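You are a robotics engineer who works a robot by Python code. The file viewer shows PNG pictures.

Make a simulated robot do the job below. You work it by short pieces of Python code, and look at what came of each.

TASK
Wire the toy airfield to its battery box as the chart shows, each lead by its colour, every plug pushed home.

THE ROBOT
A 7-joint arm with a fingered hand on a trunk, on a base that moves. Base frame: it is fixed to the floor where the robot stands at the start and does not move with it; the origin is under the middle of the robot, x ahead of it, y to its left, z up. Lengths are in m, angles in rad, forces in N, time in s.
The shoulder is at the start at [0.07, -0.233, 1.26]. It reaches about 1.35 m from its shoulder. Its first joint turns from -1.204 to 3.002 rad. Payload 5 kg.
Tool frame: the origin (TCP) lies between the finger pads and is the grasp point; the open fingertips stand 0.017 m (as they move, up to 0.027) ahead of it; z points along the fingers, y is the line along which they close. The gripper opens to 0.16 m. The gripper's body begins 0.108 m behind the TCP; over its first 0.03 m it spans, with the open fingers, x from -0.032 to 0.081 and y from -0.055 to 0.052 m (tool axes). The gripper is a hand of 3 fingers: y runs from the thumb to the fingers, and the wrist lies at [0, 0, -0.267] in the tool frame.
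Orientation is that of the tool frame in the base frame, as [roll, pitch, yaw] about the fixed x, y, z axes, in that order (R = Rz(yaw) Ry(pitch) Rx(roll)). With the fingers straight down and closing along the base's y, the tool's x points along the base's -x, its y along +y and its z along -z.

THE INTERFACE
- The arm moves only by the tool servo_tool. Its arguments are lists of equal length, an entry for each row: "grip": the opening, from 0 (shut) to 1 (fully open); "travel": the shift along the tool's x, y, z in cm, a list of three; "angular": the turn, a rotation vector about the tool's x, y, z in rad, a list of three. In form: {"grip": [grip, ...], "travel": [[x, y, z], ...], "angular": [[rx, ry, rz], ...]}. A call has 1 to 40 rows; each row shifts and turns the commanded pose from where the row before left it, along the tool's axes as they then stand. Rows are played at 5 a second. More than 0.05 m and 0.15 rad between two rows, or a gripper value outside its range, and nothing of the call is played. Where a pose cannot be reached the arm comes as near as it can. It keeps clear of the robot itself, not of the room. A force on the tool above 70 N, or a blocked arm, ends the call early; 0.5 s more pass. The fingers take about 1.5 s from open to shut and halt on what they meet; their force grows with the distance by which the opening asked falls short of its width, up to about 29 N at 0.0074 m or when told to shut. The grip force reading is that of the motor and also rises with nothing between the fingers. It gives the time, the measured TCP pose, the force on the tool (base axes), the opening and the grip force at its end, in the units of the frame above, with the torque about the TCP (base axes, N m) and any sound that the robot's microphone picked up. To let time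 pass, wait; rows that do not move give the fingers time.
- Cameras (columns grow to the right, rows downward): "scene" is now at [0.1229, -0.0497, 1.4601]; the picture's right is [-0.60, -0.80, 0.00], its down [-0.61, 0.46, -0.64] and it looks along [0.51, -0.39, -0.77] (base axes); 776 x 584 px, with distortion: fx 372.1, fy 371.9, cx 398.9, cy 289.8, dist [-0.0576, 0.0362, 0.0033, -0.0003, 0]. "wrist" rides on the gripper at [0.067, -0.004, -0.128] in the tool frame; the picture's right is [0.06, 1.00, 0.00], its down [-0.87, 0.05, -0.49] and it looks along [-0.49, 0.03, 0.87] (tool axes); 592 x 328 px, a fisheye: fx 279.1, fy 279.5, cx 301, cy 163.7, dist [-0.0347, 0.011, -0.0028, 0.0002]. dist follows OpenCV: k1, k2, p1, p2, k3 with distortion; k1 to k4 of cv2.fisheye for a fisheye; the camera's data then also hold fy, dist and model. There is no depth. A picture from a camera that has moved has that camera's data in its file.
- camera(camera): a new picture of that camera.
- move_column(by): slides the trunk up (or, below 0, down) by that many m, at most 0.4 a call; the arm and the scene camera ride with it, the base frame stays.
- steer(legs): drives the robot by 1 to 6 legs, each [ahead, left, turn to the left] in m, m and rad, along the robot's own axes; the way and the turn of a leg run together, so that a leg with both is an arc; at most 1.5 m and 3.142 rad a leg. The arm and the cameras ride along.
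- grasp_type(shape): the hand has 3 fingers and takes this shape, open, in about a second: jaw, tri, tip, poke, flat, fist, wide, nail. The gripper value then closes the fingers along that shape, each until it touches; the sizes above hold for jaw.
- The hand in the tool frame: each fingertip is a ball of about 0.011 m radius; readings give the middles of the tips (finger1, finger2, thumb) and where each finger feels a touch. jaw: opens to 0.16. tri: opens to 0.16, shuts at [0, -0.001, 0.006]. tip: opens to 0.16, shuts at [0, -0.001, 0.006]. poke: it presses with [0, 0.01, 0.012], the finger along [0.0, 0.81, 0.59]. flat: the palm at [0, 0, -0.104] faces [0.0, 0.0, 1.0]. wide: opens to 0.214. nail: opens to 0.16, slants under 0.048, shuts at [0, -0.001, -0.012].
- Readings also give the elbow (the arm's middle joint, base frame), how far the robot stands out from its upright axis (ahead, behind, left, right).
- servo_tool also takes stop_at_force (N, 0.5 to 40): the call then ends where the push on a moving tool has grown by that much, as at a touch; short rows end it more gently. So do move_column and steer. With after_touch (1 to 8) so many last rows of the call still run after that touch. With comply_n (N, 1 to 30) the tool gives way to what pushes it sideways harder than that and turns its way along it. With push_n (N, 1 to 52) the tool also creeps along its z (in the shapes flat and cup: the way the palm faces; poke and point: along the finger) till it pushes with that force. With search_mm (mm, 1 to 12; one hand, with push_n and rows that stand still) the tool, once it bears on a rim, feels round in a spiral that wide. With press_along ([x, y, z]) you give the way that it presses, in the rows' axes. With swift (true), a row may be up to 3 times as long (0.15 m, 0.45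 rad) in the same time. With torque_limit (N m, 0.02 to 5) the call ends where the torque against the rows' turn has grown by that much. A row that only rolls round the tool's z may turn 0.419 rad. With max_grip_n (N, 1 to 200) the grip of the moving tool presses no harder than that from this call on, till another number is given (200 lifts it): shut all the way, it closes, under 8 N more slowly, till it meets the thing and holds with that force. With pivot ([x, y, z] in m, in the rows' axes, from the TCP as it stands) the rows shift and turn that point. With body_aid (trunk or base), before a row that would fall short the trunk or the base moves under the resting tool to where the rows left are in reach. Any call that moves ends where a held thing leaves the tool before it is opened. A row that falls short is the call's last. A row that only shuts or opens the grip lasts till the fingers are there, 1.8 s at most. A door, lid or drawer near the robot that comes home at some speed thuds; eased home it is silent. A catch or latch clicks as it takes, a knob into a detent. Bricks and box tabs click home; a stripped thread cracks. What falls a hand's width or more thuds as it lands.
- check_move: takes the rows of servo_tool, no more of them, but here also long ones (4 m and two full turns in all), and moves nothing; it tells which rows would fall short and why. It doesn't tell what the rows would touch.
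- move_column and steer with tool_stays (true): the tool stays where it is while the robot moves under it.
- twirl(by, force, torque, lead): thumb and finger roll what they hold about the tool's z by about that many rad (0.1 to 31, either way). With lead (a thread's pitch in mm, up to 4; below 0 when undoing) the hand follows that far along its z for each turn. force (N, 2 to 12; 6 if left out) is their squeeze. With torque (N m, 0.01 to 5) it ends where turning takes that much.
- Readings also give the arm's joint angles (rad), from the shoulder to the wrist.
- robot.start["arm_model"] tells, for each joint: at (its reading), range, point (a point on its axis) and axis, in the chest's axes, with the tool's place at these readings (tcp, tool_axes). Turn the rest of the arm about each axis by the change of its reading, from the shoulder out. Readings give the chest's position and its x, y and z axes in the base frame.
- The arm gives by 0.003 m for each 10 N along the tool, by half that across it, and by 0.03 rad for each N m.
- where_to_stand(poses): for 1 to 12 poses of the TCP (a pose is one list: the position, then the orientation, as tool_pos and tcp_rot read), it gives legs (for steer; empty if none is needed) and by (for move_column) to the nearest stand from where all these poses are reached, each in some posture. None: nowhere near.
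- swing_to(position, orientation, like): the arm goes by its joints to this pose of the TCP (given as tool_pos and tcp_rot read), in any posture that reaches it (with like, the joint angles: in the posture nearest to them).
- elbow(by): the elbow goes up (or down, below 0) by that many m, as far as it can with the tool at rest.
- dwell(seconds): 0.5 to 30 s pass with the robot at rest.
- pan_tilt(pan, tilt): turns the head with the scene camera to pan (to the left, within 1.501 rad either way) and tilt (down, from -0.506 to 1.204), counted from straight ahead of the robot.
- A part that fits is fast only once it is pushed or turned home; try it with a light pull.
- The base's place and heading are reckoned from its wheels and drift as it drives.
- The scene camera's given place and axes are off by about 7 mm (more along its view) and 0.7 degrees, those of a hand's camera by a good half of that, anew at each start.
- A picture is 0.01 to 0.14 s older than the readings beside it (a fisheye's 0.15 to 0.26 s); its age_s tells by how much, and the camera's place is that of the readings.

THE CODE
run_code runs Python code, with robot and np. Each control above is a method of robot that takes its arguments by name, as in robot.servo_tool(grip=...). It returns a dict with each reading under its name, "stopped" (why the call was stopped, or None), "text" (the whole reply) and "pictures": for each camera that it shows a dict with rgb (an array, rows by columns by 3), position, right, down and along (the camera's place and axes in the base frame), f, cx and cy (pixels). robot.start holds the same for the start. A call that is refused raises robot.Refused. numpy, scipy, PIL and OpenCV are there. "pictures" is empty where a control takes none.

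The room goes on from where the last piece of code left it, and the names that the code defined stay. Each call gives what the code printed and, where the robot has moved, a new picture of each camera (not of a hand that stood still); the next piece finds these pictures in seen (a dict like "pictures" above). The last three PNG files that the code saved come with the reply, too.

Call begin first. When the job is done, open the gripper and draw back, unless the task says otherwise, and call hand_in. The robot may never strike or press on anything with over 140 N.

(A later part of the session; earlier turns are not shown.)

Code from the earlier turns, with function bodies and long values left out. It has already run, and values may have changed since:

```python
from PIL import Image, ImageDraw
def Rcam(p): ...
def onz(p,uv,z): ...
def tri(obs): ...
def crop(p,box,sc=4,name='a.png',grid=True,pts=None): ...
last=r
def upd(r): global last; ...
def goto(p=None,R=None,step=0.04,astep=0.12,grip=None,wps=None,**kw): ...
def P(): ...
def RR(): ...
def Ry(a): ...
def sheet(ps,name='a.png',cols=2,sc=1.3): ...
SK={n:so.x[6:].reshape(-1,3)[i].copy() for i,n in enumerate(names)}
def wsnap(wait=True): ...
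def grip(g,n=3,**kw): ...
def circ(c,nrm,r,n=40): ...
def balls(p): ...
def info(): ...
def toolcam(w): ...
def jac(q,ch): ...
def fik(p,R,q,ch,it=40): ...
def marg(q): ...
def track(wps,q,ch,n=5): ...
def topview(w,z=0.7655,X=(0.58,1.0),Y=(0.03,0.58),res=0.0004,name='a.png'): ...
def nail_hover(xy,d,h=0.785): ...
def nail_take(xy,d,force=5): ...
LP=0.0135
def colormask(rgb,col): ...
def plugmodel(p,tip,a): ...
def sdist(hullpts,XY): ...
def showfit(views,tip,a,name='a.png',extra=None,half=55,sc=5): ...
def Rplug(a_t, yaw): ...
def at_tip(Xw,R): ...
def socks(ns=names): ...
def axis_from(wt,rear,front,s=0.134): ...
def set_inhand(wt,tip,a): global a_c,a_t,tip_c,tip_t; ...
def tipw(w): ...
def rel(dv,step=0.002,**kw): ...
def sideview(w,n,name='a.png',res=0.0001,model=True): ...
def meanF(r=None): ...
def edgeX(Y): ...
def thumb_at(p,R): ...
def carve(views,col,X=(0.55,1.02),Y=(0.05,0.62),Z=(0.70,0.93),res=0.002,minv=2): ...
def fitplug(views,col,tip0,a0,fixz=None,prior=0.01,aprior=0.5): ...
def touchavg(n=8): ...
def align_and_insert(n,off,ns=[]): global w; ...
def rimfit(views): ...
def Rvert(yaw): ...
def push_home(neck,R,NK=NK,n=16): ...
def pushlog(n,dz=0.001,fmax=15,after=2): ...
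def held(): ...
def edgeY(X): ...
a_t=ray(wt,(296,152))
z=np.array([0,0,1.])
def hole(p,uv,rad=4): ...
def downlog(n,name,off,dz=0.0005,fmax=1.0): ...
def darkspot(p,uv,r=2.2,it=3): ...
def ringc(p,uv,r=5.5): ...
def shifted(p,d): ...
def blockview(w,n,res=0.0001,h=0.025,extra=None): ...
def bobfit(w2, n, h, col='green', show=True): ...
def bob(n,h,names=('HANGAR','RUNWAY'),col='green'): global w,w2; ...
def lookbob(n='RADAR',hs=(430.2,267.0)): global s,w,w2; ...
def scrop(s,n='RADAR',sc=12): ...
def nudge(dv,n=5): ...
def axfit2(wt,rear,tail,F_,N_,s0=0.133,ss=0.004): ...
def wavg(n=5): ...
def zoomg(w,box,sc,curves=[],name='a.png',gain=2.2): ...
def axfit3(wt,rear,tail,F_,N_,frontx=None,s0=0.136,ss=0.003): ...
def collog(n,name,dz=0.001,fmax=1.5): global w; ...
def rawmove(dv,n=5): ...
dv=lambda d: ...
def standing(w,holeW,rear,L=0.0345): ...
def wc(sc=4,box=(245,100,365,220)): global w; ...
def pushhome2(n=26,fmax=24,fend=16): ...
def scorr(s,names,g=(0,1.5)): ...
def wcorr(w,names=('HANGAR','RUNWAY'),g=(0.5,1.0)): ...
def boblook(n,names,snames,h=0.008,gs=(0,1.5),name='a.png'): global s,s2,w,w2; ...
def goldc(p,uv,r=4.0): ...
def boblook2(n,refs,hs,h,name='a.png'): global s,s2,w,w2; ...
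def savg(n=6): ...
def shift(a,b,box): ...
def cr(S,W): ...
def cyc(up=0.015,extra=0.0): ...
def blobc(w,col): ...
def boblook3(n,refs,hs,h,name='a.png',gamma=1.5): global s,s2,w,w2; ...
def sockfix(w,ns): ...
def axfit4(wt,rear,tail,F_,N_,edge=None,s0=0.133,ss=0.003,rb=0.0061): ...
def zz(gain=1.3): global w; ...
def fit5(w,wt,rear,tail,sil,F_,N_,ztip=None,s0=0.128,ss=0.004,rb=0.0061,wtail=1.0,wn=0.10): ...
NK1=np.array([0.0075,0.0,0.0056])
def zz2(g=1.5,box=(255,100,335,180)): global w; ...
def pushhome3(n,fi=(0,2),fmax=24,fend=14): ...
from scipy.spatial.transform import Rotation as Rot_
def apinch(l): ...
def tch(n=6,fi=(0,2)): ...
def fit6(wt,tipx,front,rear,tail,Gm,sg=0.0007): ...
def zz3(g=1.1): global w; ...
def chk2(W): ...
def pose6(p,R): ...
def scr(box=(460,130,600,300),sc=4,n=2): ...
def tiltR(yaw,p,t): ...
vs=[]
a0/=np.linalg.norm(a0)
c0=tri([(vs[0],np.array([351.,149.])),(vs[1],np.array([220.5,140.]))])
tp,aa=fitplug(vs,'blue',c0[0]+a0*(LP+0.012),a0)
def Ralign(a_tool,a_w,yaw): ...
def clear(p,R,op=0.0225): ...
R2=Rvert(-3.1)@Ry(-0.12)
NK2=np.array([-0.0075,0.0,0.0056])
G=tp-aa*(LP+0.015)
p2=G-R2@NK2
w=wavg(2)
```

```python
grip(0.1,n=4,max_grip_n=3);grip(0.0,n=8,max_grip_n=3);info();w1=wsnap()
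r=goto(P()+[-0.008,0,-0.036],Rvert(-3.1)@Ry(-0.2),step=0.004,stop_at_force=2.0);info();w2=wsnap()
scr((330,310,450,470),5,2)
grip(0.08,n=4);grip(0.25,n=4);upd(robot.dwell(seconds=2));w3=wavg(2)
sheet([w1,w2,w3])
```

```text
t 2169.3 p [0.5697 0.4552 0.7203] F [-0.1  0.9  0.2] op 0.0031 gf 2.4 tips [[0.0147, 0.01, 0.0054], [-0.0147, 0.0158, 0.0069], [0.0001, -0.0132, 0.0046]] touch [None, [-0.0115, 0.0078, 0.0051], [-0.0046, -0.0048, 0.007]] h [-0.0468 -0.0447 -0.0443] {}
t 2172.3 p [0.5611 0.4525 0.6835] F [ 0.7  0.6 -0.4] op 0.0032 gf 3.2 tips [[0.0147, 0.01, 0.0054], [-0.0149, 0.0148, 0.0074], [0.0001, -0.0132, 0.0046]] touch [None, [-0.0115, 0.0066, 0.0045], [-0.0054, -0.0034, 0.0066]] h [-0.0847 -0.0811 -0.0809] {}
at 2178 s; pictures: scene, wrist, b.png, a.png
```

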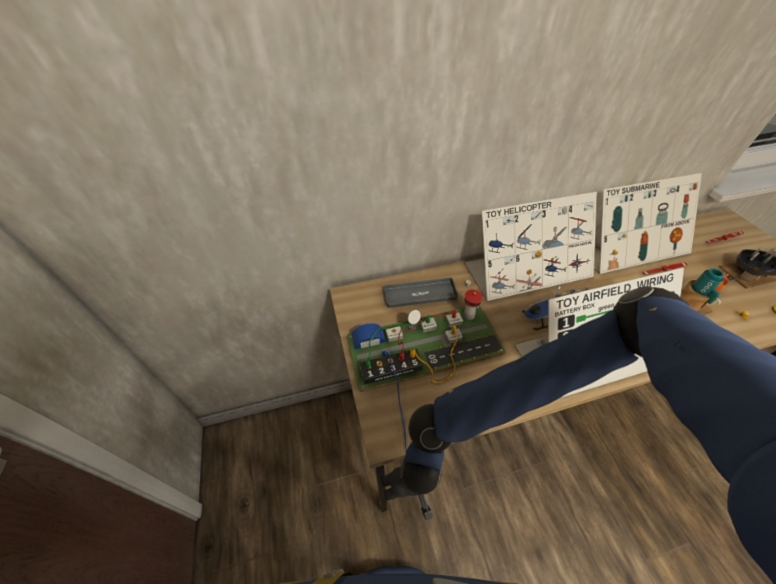

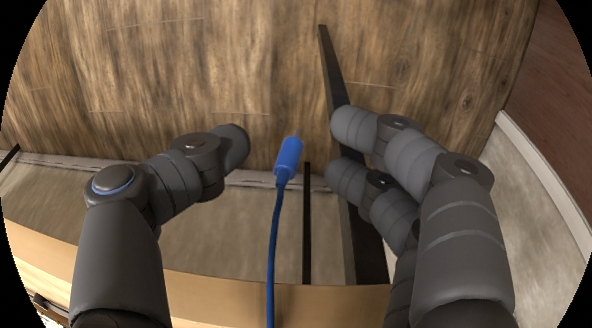

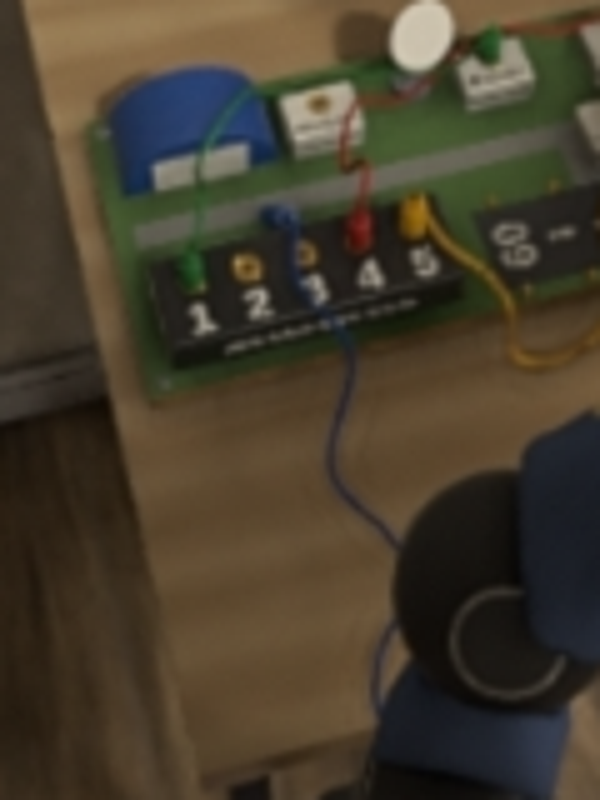

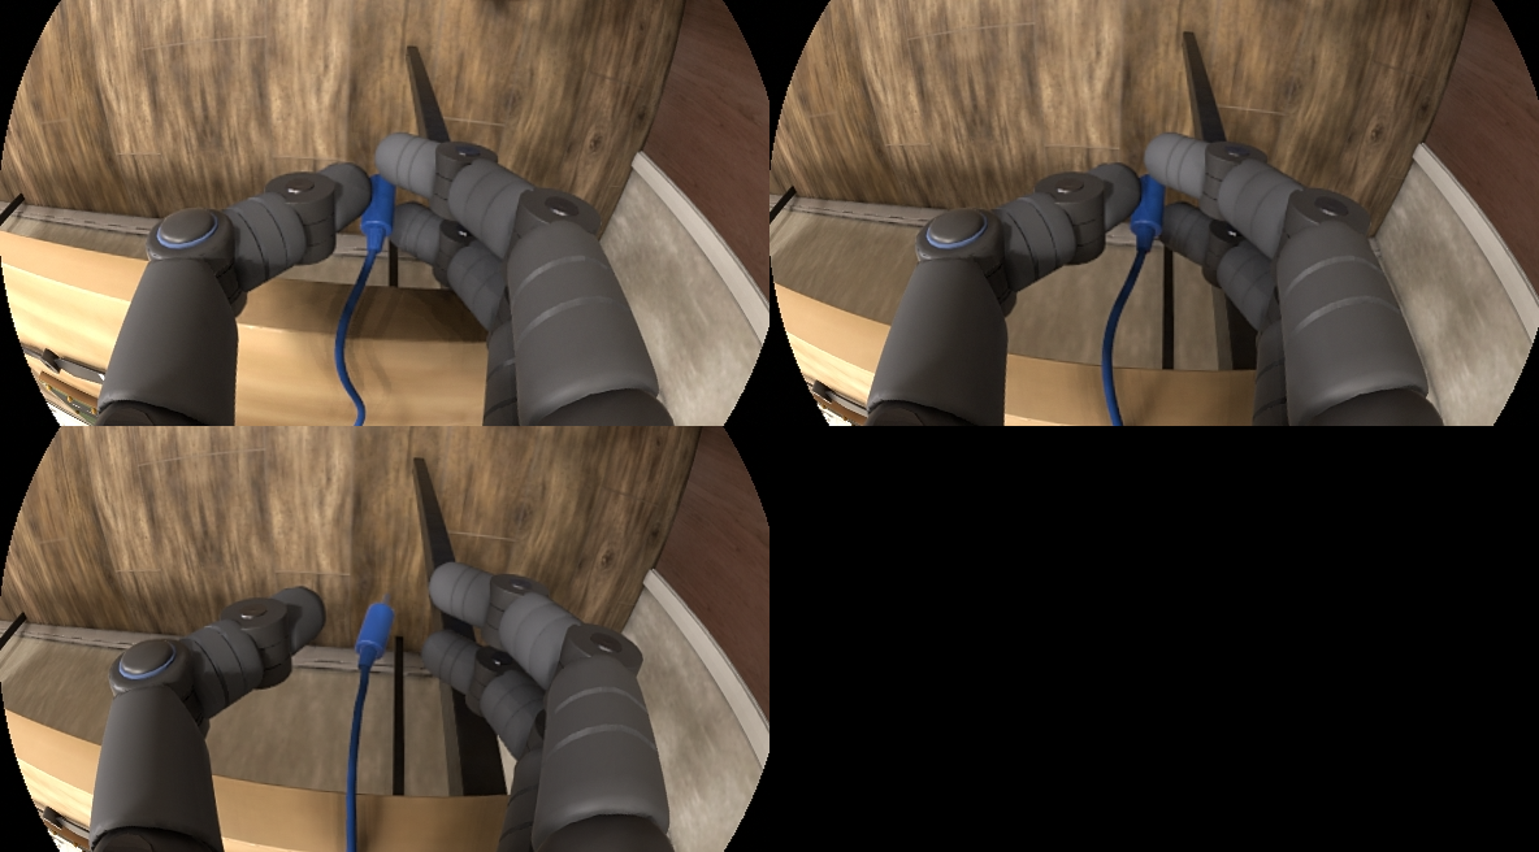

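```python
R2b=RR();p0=P()
goto(p0+[-0.04,0,0.0],R2b,step=0.01,grip=0.35)
vs=[w3]
for dy in (-0.05,0.05):
    goto(p0+[-0.045,dy,0.02],R2b,step=0.015,grip=0.8);upd(robot.dwell(seconds=1));vs.append(wavg(3))
c0=tri([(v,blobc(v,'blue')) for v in vs]);print(c0)
a0=np.array([-0.1,0.3,-0.95]);a0/=np.linalg.norm(a0)
tp,aa=fitplug(vs,'blue',c0[0]+a0*(LP+0.012),a0);print(tp,aa)
showfit(vs,tp,aa,half=40,sc=6)
G=tp-aa*(LP+0.018);print(G)
for l in (0.3,0.4):
    for yw in (-3.25,-3.1,-2.95):
        R_=Ralign(apinch(l),aa,yw);p_=G-R_@NK1
        print(l,yw,clear(p_,R_),clear(p_,R_,0.012),R_[:,2].round(2))
```

```text
(array([0.5747, 0.4533, 0.67  ]), [array([ 1.5, -4.6]), array([-1. ,  8.6]), array([-0.1, -5.1])])
[0.5754 0.4582 0.6398] [-0.1073  0.1591 -0.9814]
[0.5788 0.4532 0.6707]
0.3 -3.25 [-0.0073  0.0234] [-0.0069  0.0234] [ 0.15  0.32 -0.94]
0.3 -3.1 [-0.0007  0.0141] [-0.0007  0.0141] [ 0.12  0.35 -0.93]
0.3 -2.95 [0.0059 0.0048] [0.0056 0.0048] [ 0.09  0.38 -0.92]
0.4 -3.25 [-0.0021  0.0298] [-0.0014  0.0298] [ 0.24  0.35 -0.91]
0.4 -3.1 [0.004  0.0203] [0.004  0.0203] [ 0.2   0.4  -0.89]
0.4 -2.95 [0.0099 0.0108] [0.0095 0.0108] [ 0.16  0.44 -0.88]
at 2186 s; pictures: scene, wrist, a.png
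```

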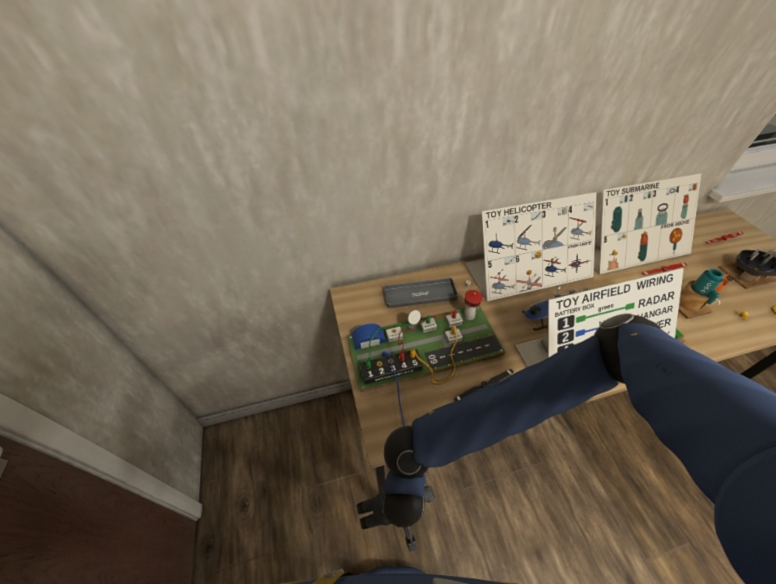

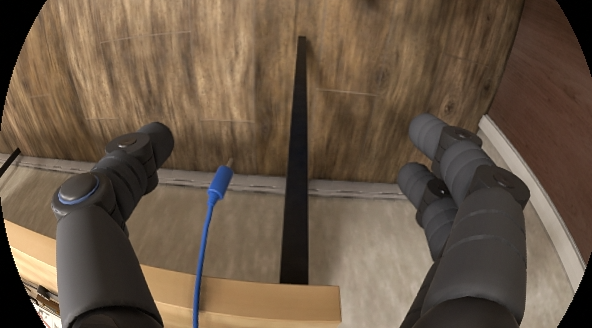

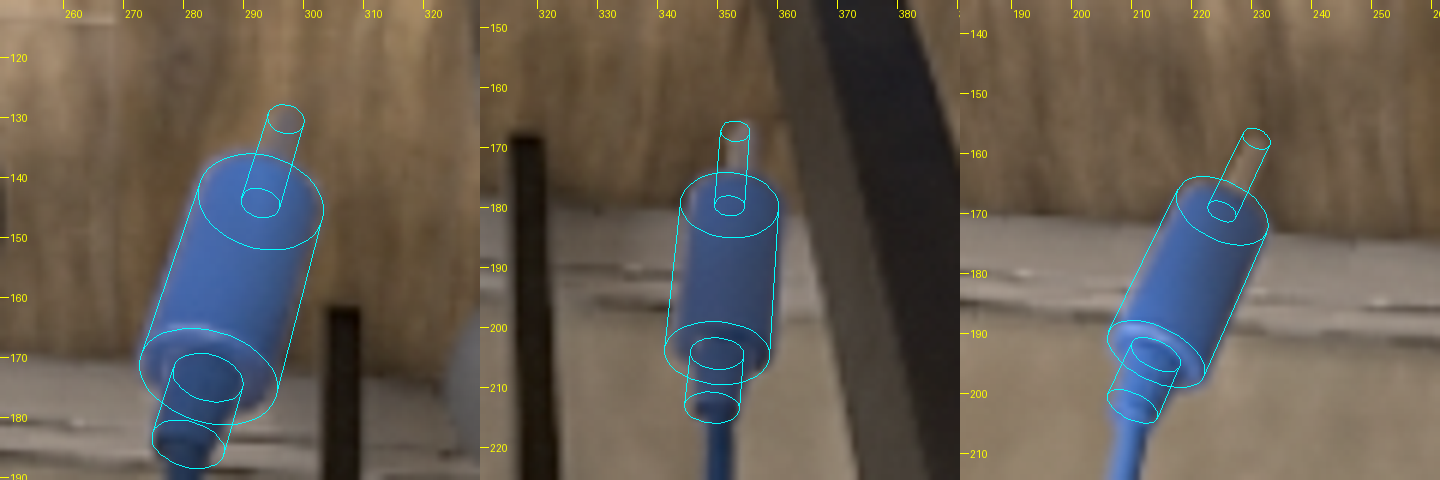

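```python
u_=np.array([0.0158,0.0275,0.0025]);u_/=np.linalg.norm(u_)
ap=apinch(0.36);Rg=Ralign(ap,aa,-2.97);pg=G-Rg@NK1;print(ap,pg,clear(pg,Rg,0.028))
W=[(pg+[-0.045,0,0.01],Rg),(pg,Rg)];print(chk2(W))
goto(*W[0],step=0.015,grip=0.25,stop_at_force=3);upd(robot.dwell(seconds=0.8));w3=wavg(3)
tp,aa=fitplug(vs[1:]+[w3],'blue',tp,aa);print(tp,aa)
G=tp-aa*(LP+0.018);pg=G-Rg@NK1
grip(0.22)
goto(pg,Rg,step=0.006,stop_at_force=2.5);upd(robot.dwell(seconds=1));info()
w4=wavg(3)
tp4,aa4=fitplug([w4,w3],'blue',tp,aa);print(tp4,aa4)
G4=tp4-aa4*(LP+0.018);Gt=w4['R'].T@(G4-w4['P']);print('G tool',Gt,'a tool',w4['R'].T@aa4)
zoomg(w4,(235,85,345,185),8,plugmodel(w4,tp4,aa4)+balls(w4),'a.png',1.3)
```

```text
[ 0.2688 -0.2393  0.933 ] [0.5854 0.4517 0.6771] [0.0066 0.008 ]
every row is in reach
[0.5758 0.4596 0.6408] [-0.0404  0.169  -0.9848]
t 2194.1 p [0.586  0.4521 0.6785] F [-0.1  0.9  0.5] op 0.0357 gf 0.1 tips [[0.0149, 0.0277, 0.0057], [-0.0152, 0.0277, 0.0066], [0.0004, -0.0299, 0.0051]] touch None h [-0.0781 -0.0732 -0.0983] {}
[0.5728 0.4574 0.6436] [-0.0615  0.1916 -0.9795]
G tool [ 0.0118 -0.0001  0.0019] a tool [ 0.2206 -0.2168  0.9509]
at 2195 s; pictures: scene, wrist, a.png
```

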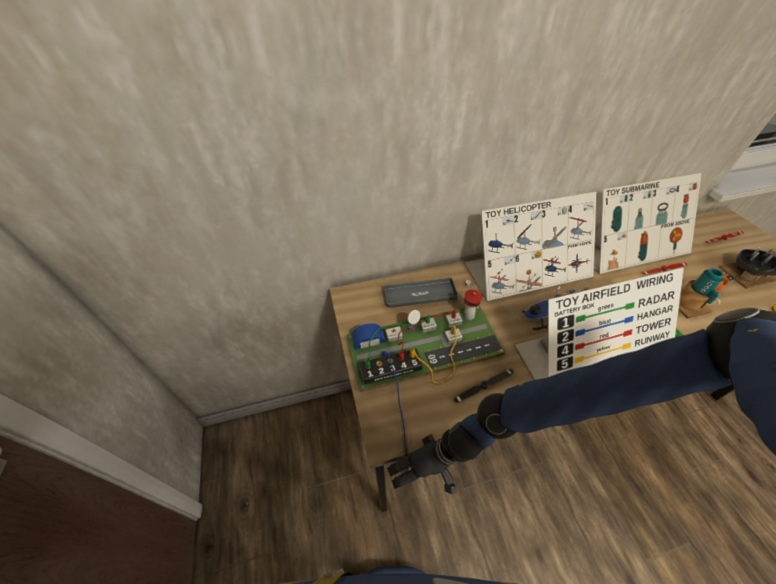

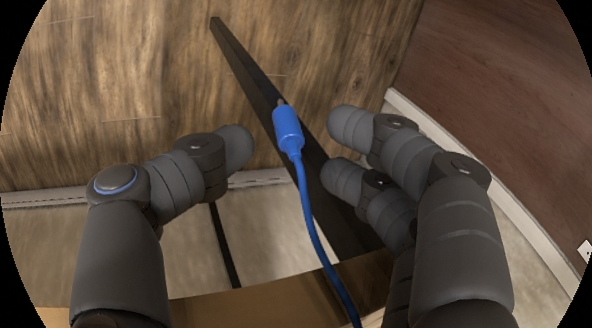

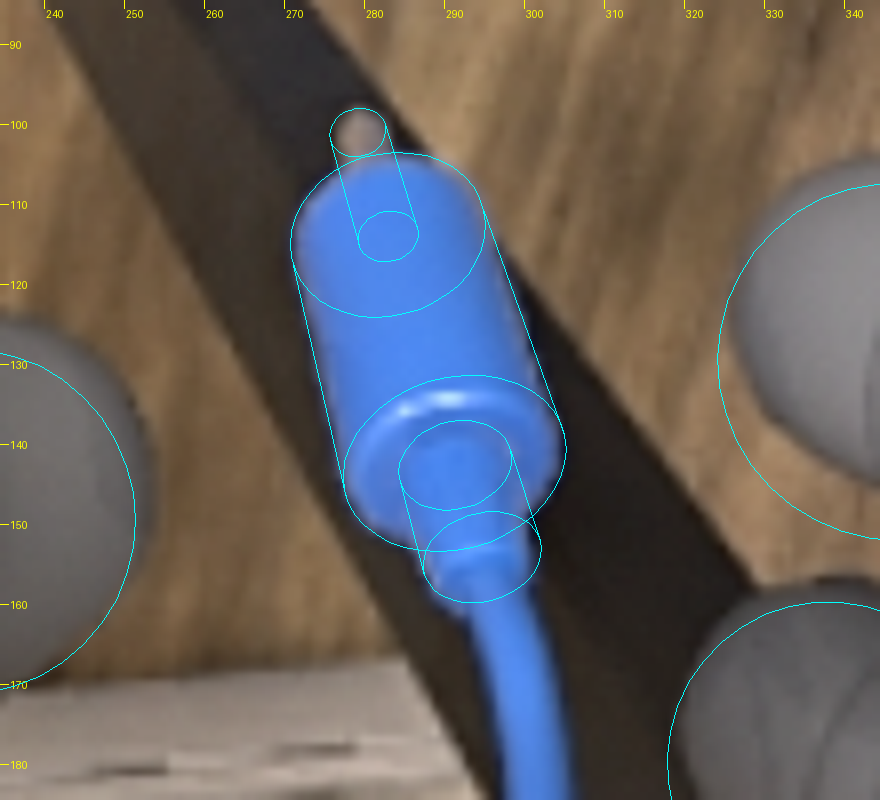

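```python
rawmove(RR()@np.array([0.0019,0,-0.0012]))
ims=[]
box=(250,85,335,180)
grip(0.1,n=4,max_grip_n=3);zz2(1.2,box)
grip(0.0,n=8,max_grip_n=3);info();zz2(1.2,box)
grip(0.0,n=5,max_grip_n=9);info();zz2(1.2,box)
Image.fromarray(np.hstack(ims)).save('a.png')
```

```text
[0.5843 0.4519 0.6782] [-0.3 -0.1 -0.2] 0.1 None
t 2200.3 p [0.5843 0.4519 0.6782] F [ 0.6 -0.5  0.3] op 0.0023 gf 3.1 tips [[0.0149, 0.0137, 0.0074], [-0.0147, 0.008, 0.0054], [-0.0004, -0.0136, 0.0053]] touch [[0.0095, 0.0064, 0.0068], None, [0.0039, -0.0038, 0.006]] h [-0.0856 -0.0806 -0.092 ] {}
t 2201.9 p [0.5842 0.4519 0.6782] F [-0.1  0.9 -0.2] op 0.0005 gf 8.7 tips [[0.0151, 0.0155, 0.0074], [-0.015, 0.0046, 0.0042], [-0.0003, -0.0118, 0.0053]] touch [[0.0106, 0.0089, 0.0068], None, [0.0044, -0.0037, 0.0063]] h [-0.0849 -0.0808 -0.0913] {}
at 2202 s; pictures: scene, wrist, a.png
```

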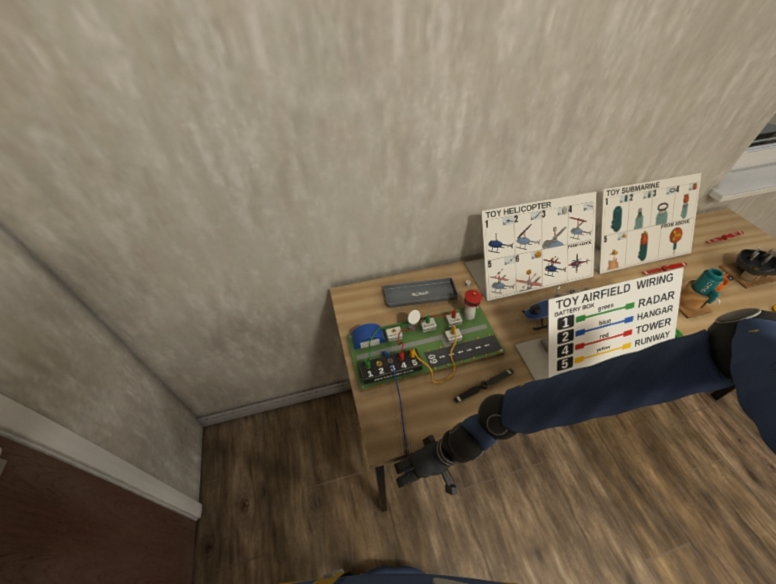

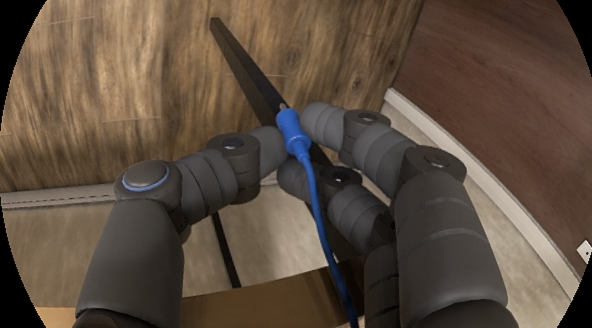

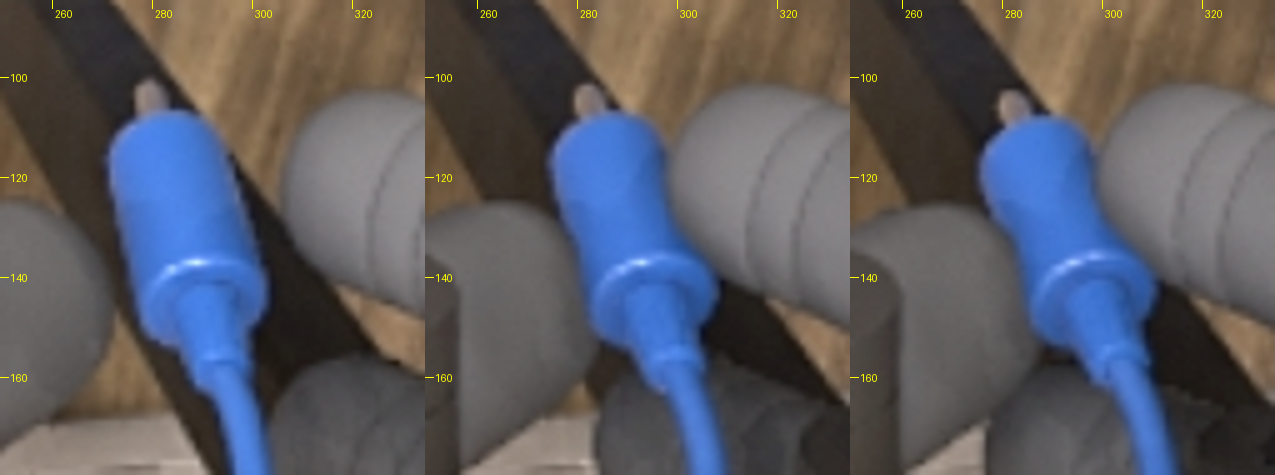

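```python
goto(P()+[-0.022,0,0.02],step=0.006,stop_at_force=2.5);print(meanF())
W=[([0.565,0.452,0.80],Rplug(ap,-2.9)),([0.60,0.455,0.90],Rplug(ap,-2.6)),([0.68,0.46,1.03],Rplug(ap,-2.1)),([0.76,0.44,1.14],Rplug(ap,-1.6)),([0.80,0.43,1.22],Rplug(ap,-1.4))]
c=chk2(W);print(c)
ss_=[];vs=[]
if 'every' in c:
    for i,(p_,R_) in enumerate(W):
        r=goto(p_,R_,step=0.01,astep=0.06,stop_at_force=3);print(P(),r.get('touch'),meanF())
        if i>=2: scr((310,200,480,440),3,1)
        if r['stopped'] or not r.get('touch'): break
    Image.fromarray(np.hstack(ss_)).save('b.png')
```

```text
[ 0.2 -1.1  0.5]
every row is in reach
[0.5635 0.4492 0.8007] [[0.0096, 0.0081, 0.0071], None, [0.0038, -0.0045, 0.0058]] [0.3 0.5 0.7]
[0.6005 0.4561 0.8998] [[0.01, 0.0067, 0.0071], None, [0.0036, -0.0039, 0.0061]] [-0.2 -0.1 -0.1]
[0.6777 0.4613 1.0303] [[0.0101, 0.0074, 0.0076], None, [0.0043, -0.0047, 0.0067]] [ 0.1  0.  -0.1]
[0.7623 0.4397 1.1394] [[0.0107, 0.008, 0.008], None, [0.0038, -0.0028, 0.0061]] [0.2 0.4 0.6]
[0.7986 0.4295 1.22  ] [[0.01, 0.0087, 0.0074], None, [0.0023, -0.0034, 0.0057]] [ 0.5  0.7 -0.5]
at 2231 s; pictures: scene, wrist, b.png
```

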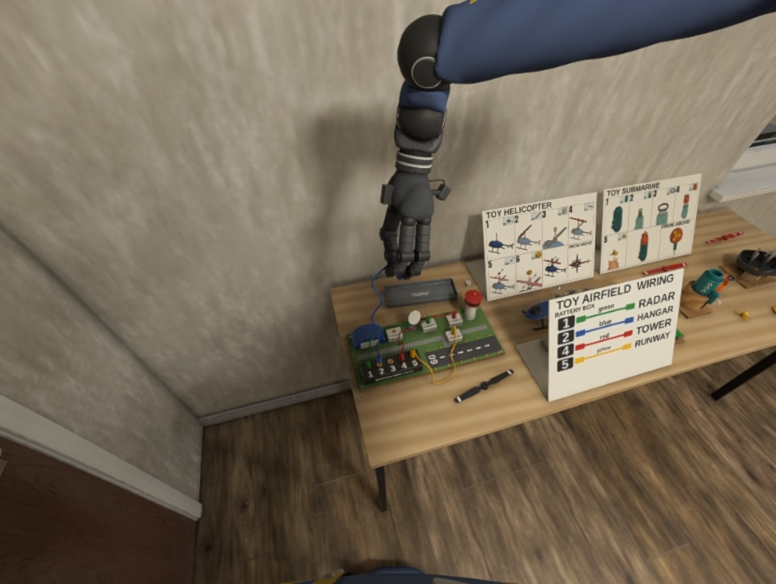

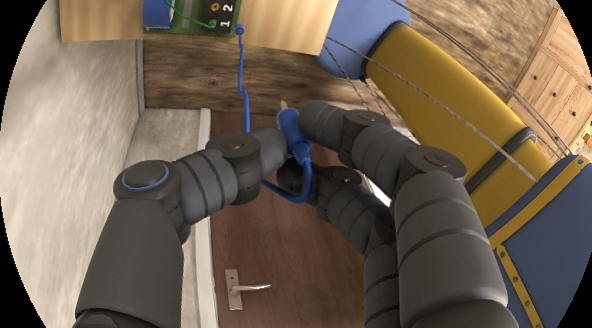

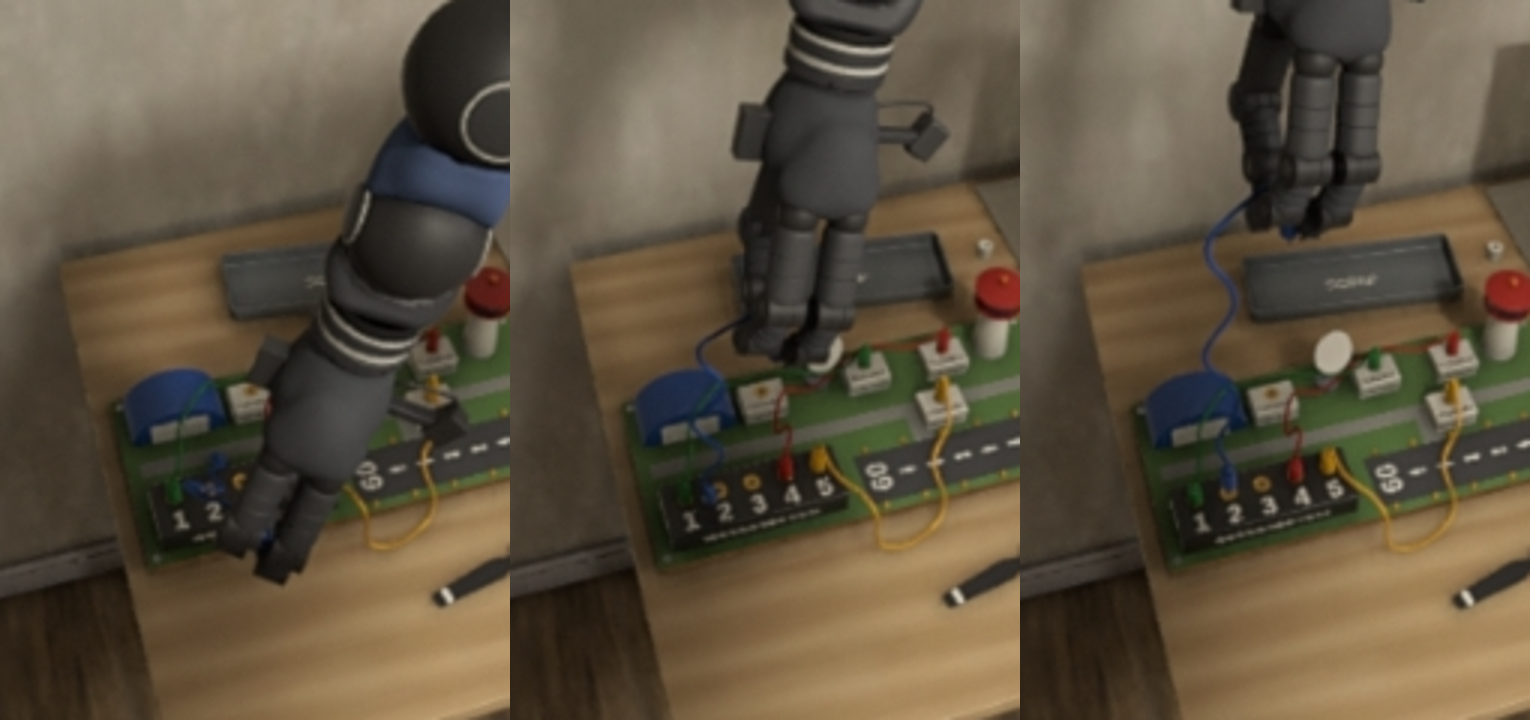

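```python
CUR='2';YW=1.08
W=[([0.73,0.45,1.19],Rplug(ap,-0.5)),([0.66,0.48,1.16],Rplug(ap,0.4)),([0.60,0.50,1.13],Rplug(ap,YW)),([0.60,0.50,1.0],Rplug(ap,YW))]
W2=[([0.72,0.485,0.94],Rplug(ap,YW)),([0.84,0.462,0.885],Rplug(ap,YW)),([0.84,0.462,0.82],Rplug(ap,YW))]
c=chk2(W+W2);print(c)
ss_=[];vs=[]
if 'every' in c:
    for i,(p_,R_) in enumerate(W):
        r=goto(p_,R_,step=0.008,astep=0.06,stop_at_force=3);print(P(),r.get('touch'),meanF())
        if i==2: upd(robot.dwell(seconds=2))
        if i>=2: scr((290,300,470,540),3,1)
        if r['stopped'] or not r.get('touch'): break
    Image.fromarray(np.hstack(ss_)).save('b.png')
print(last['joint angles'])
```

```text
every row is in reach
[0.7307 0.45   1.1905] [[0.01, 0.008, 0.0067], None, [0.0037, -0.0013, 0.0062]] [ 0.3 -0.2  0.2]
[0.6588 0.4798 1.1592] [[0.0088, 0.0087, 0.0082], None, [0.0026, -0.0023, 0.0059]] [ 0.7 -0.5  0.2]
[0.6017 0.5001 1.1299] [[0.0092, 0.0089, 0.0082], None, [0.0017, -0.0024, 0.0058]] [-0.  -1.1 -0.6]
[0.5997 0.5003 1.0017] [[0.0085, 0.0084, 0.0078], None, [0.003, -0.0029, 0.0071]] [-0.  -0.2  0.3]
[1.782, -0.222, -2.239, 2.224, -1.234, -0.145, -2.149]
at 2253 s; pictures: scene, wrist, b.png
```

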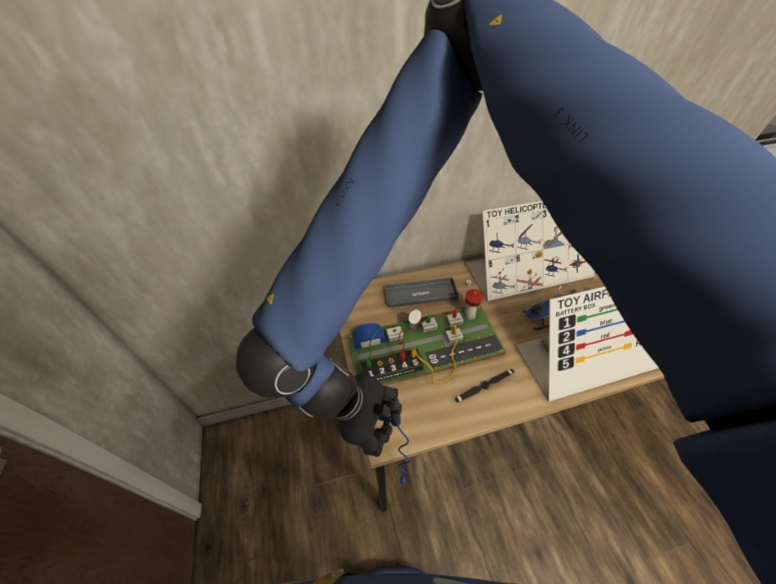

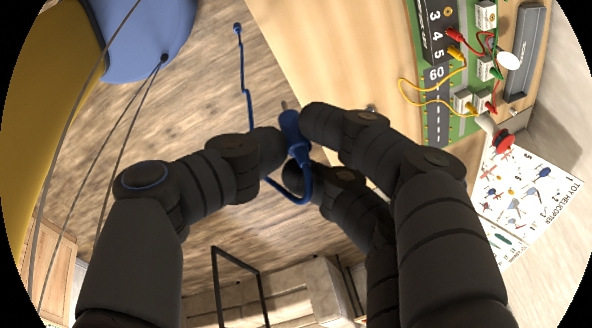

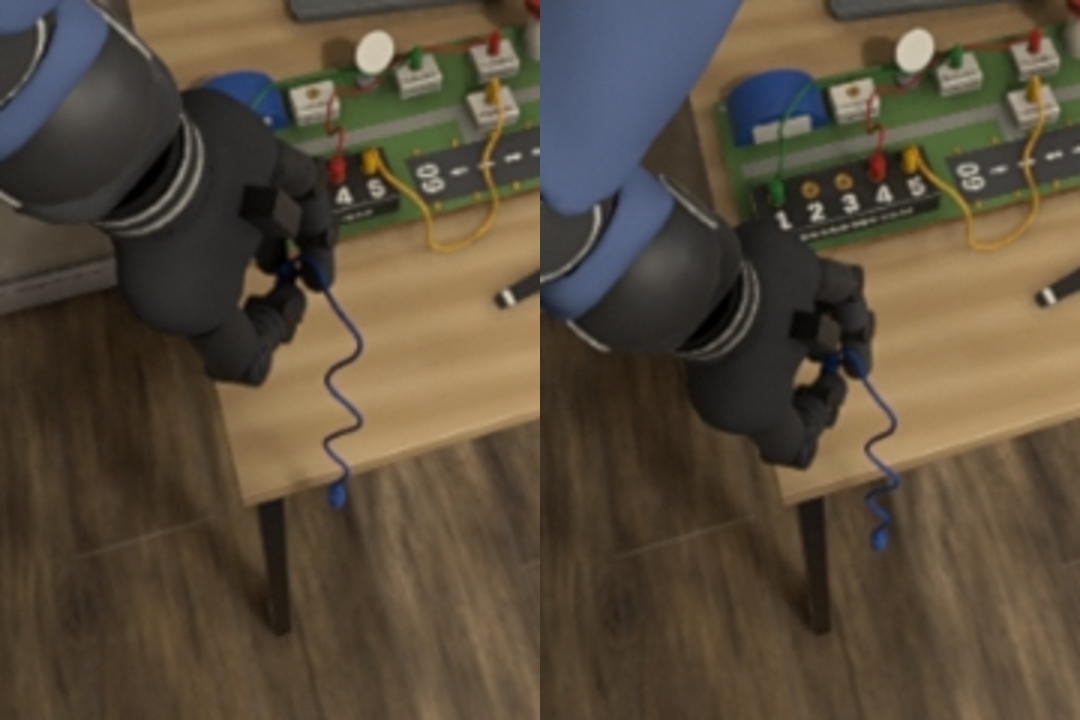

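```python
for p_,R_ in [([0.72,0.485,0.93],Rplug(ap,YW)),([0.80,0.465,0.885],Rplug(ap,YW)),([0.84,0.46,0.865],Rplug(ap,YW))]:
    r=goto(p_,R_,step=0.008,astep=0.06,stop_at_force=2.5);print(P(),r.get('touch'),meanF())
    if r['stopped'] or not r.get('touch'): break
T_,Fp_=tch(4);print(T_,Fp_);Gm=T_.mean(0)
w=wavg(5);wt=toolcam(w)
a2=np.array(zoomg(wt,(255,75,335,170),10,[],'a.png',1.6))
s=savg(2);crop(s,(290,300,470,540),4,'b.png',grid=False)
```

```text
[0.7199 0.4839 0.9299] [[0.0092, 0.0077, 0.008], None, [0.0027, -0.0017, 0.0058]] [-0.1  0.4 -0.1]
[0.7986 0.4654 0.8835] [[0.0092, 0.0073, 0.0085], None, [0.0032, -0.0023, 0.006]] [ 0.5  0.4 -0.9]
[0.842  0.4608 0.8658] [[0.0091, 0.0087, 0.0081], None, [0.0029, -0.0017, 0.0058]] [ 0.7 -0.6 -1. ]
[[ 0.009   0.008   0.0084]
 [ 0.0019 -0.0018  0.0058]] [[ 0.0149  0.0137  0.0071]
 [ 0.0004 -0.0118  0.0044]]
at 2270 s; pictures: scene, wrist, a.png, b.png
```

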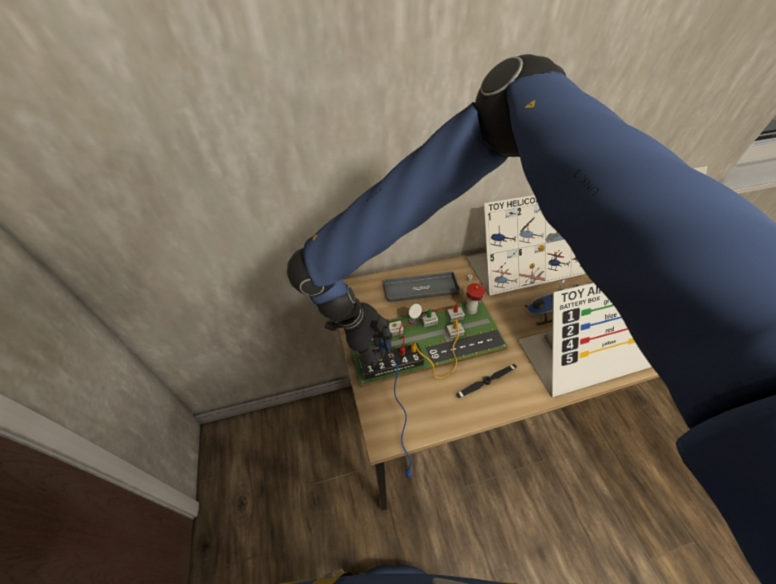

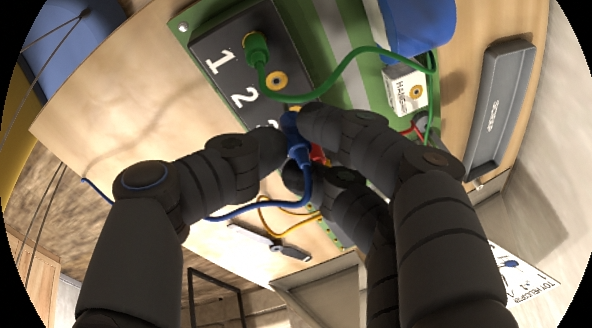

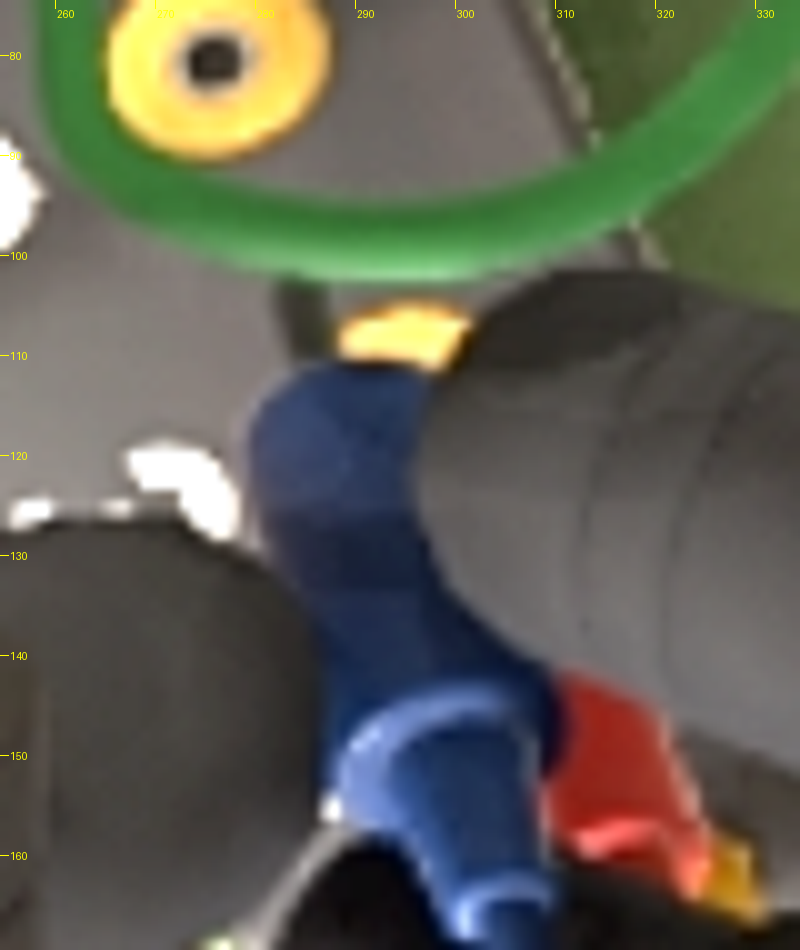

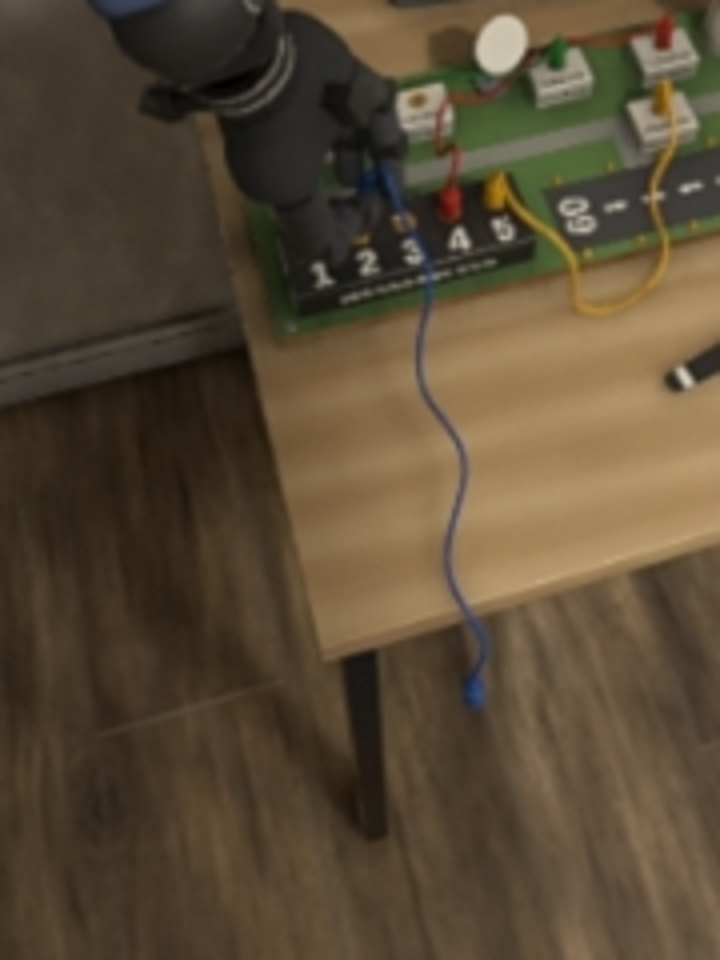

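```python
tp,a=fit6(wt,(283.3,103.0),(289.5,120.0),(299.3,151.5),(305,165.5),Gm)
set_inhand(wt,tp,a)
H=onz(w,np.array([275.8,80.7]),SK['2'][2]);off=H-SK['2'];print(off)
R=Rplug(a_t,YW)
pt=at_tip(H+[0,0,0.009],R);print(pt,chk2([(pt,R),(pt-[0,0,0.025],R)]),R[:,2])
goto(pt,R,step=0.005,astep=0.03,stop_at_force=2.5);upd(robot.dwell(seconds=1));info()
w=wavg(5)
print(tipw(w)-H)
a1=np.array(zoomg(w,(255,75,325,170),9,plugmodel(w,tipw(w),Rcam(w)@a_c)+[circ(SK[CUR]+off,z,0.0025),circ(SK[CUR]+off,z,0.0075)],'a.png',1.4));a2=np.array(zoomg(w,(255,75,325,170),9,[],'a.png',1.4))
Image.fromarray(np.hstack([a1,a2])).save('a.png')
```

```text
res [ 0.6  1.  -0.9 -1.6  1.1  0.6 -0.4 -0.1  0.4  0.8  0.1  0. ] tp [ 0.0163 -0.0061  0.0353] a [ 0.3528 -0.2732  0.8949] along 0.03160184010721647
[0.0005 0.0007 0.    ]
[0.8421 0.4655 0.8485] every row is in reach [ 0.0984 -0.4352 -0.8949]
t 2272.6 p [0.8419 0.4654 0.8478] F [-0.8  0.3  0. ] op 0.0019 gf 5.4 tips [[0.0151, 0.013, 0.0067], [-0.0147, 0.0066, 0.0048], [0.0004, -0.0118, 0.0044]] touch [[0.0087, 0.0073, 0.0075], [-0.0058, 0.0052, 0.0052], [0.0016, -0.0023, 0.006]] h [0.08   0.0905 0.0805] {}
[-0.0003 -0.001   0.009 ]
at 2274 s; pictures: scene, wrist, a.png
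```

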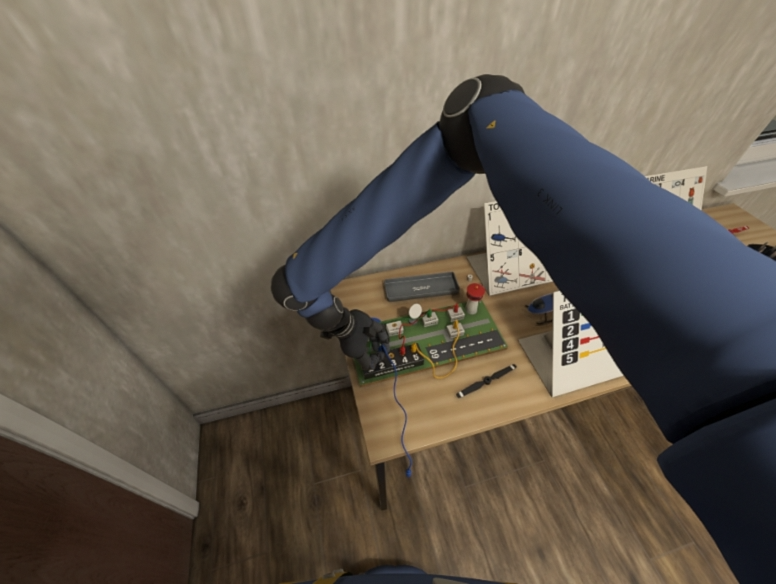

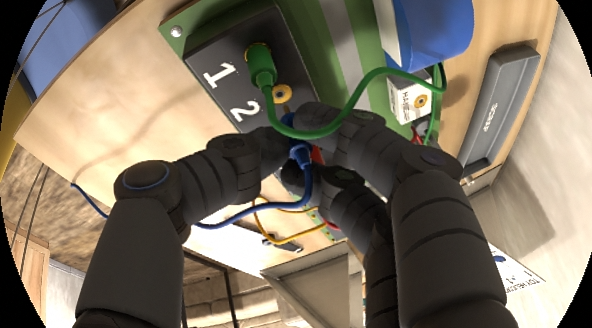

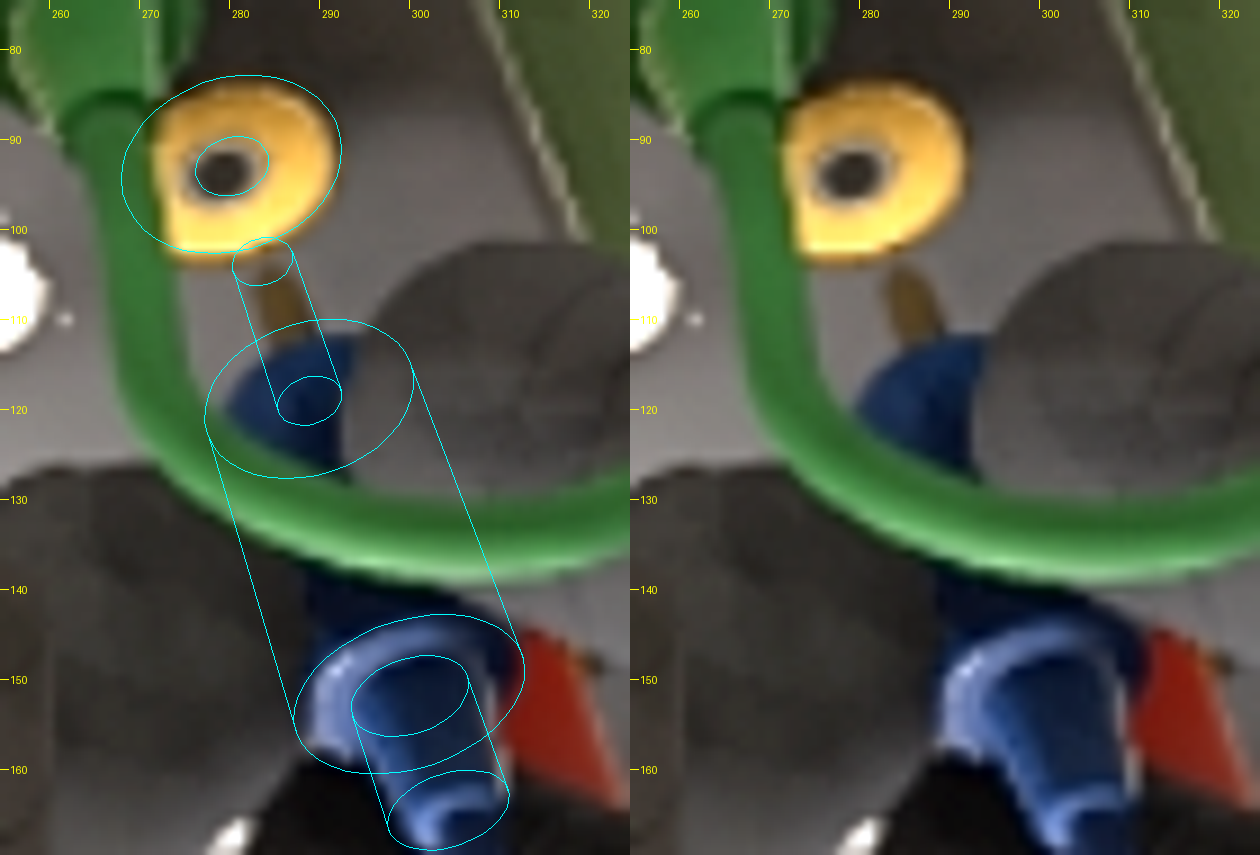

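```python
T_,Fp_=tch(2);Gm=T_.mean(0);print(T_)
w=wavg(3);wt=toolcam(w)
tp,a=fit6(wt,(285.0,106.0),(290.5,121.5),(300.3,153.0),(306,167.0),Gm+[-0.0012,0.0007,0],sg=0.001)
set_inhand(wt,tp,a)
H=onz(w,np.array([279.3,93.8]),SK[CUR][2]);off=H-SK[CUR];e=tipw(w)-H;print(e,Rcam(w)@a_c)
rawmove([-e[0],-e[1],0])
ims=[];box=(262,80,312,130)
zz3(1.3)
upd(robot.move_column(by=-0.005));upd(robot.dwell(seconds=0.6));print(meanF());zz3(1.3)
Image.fromarray(np.hstack(ims)).save('a.png')
```

```text
[[ 0.0082  0.0063  0.0082]
 [ 0.001  -0.0014  0.0063]]
res [ 0.2  0.2 -0.5 -0.4  0.9  0.6 -0.7 -0.4 -0.  -0.2 -0.  -0.2] tp [ 0.0136 -0.0047  0.0354] a [ 0.3289 -0.2604  0.9078] along 0.0309665605997489
[ 0.0007 -0.0025  0.0096] [ 0.0015 -0.03   -0.9995]
[0.8411 0.4676 0.8475] [ 0.  -0.3 -0.2] 9.0 [[0.0085, 0.0072, 0.008], [-0.0062, 0.0055, 0.0051], [0.0007, -0.0013, 0.0061]]
[-0.1 -0.2 -0.1]
at 2279 s; pictures: scene, wrist, a.png
```

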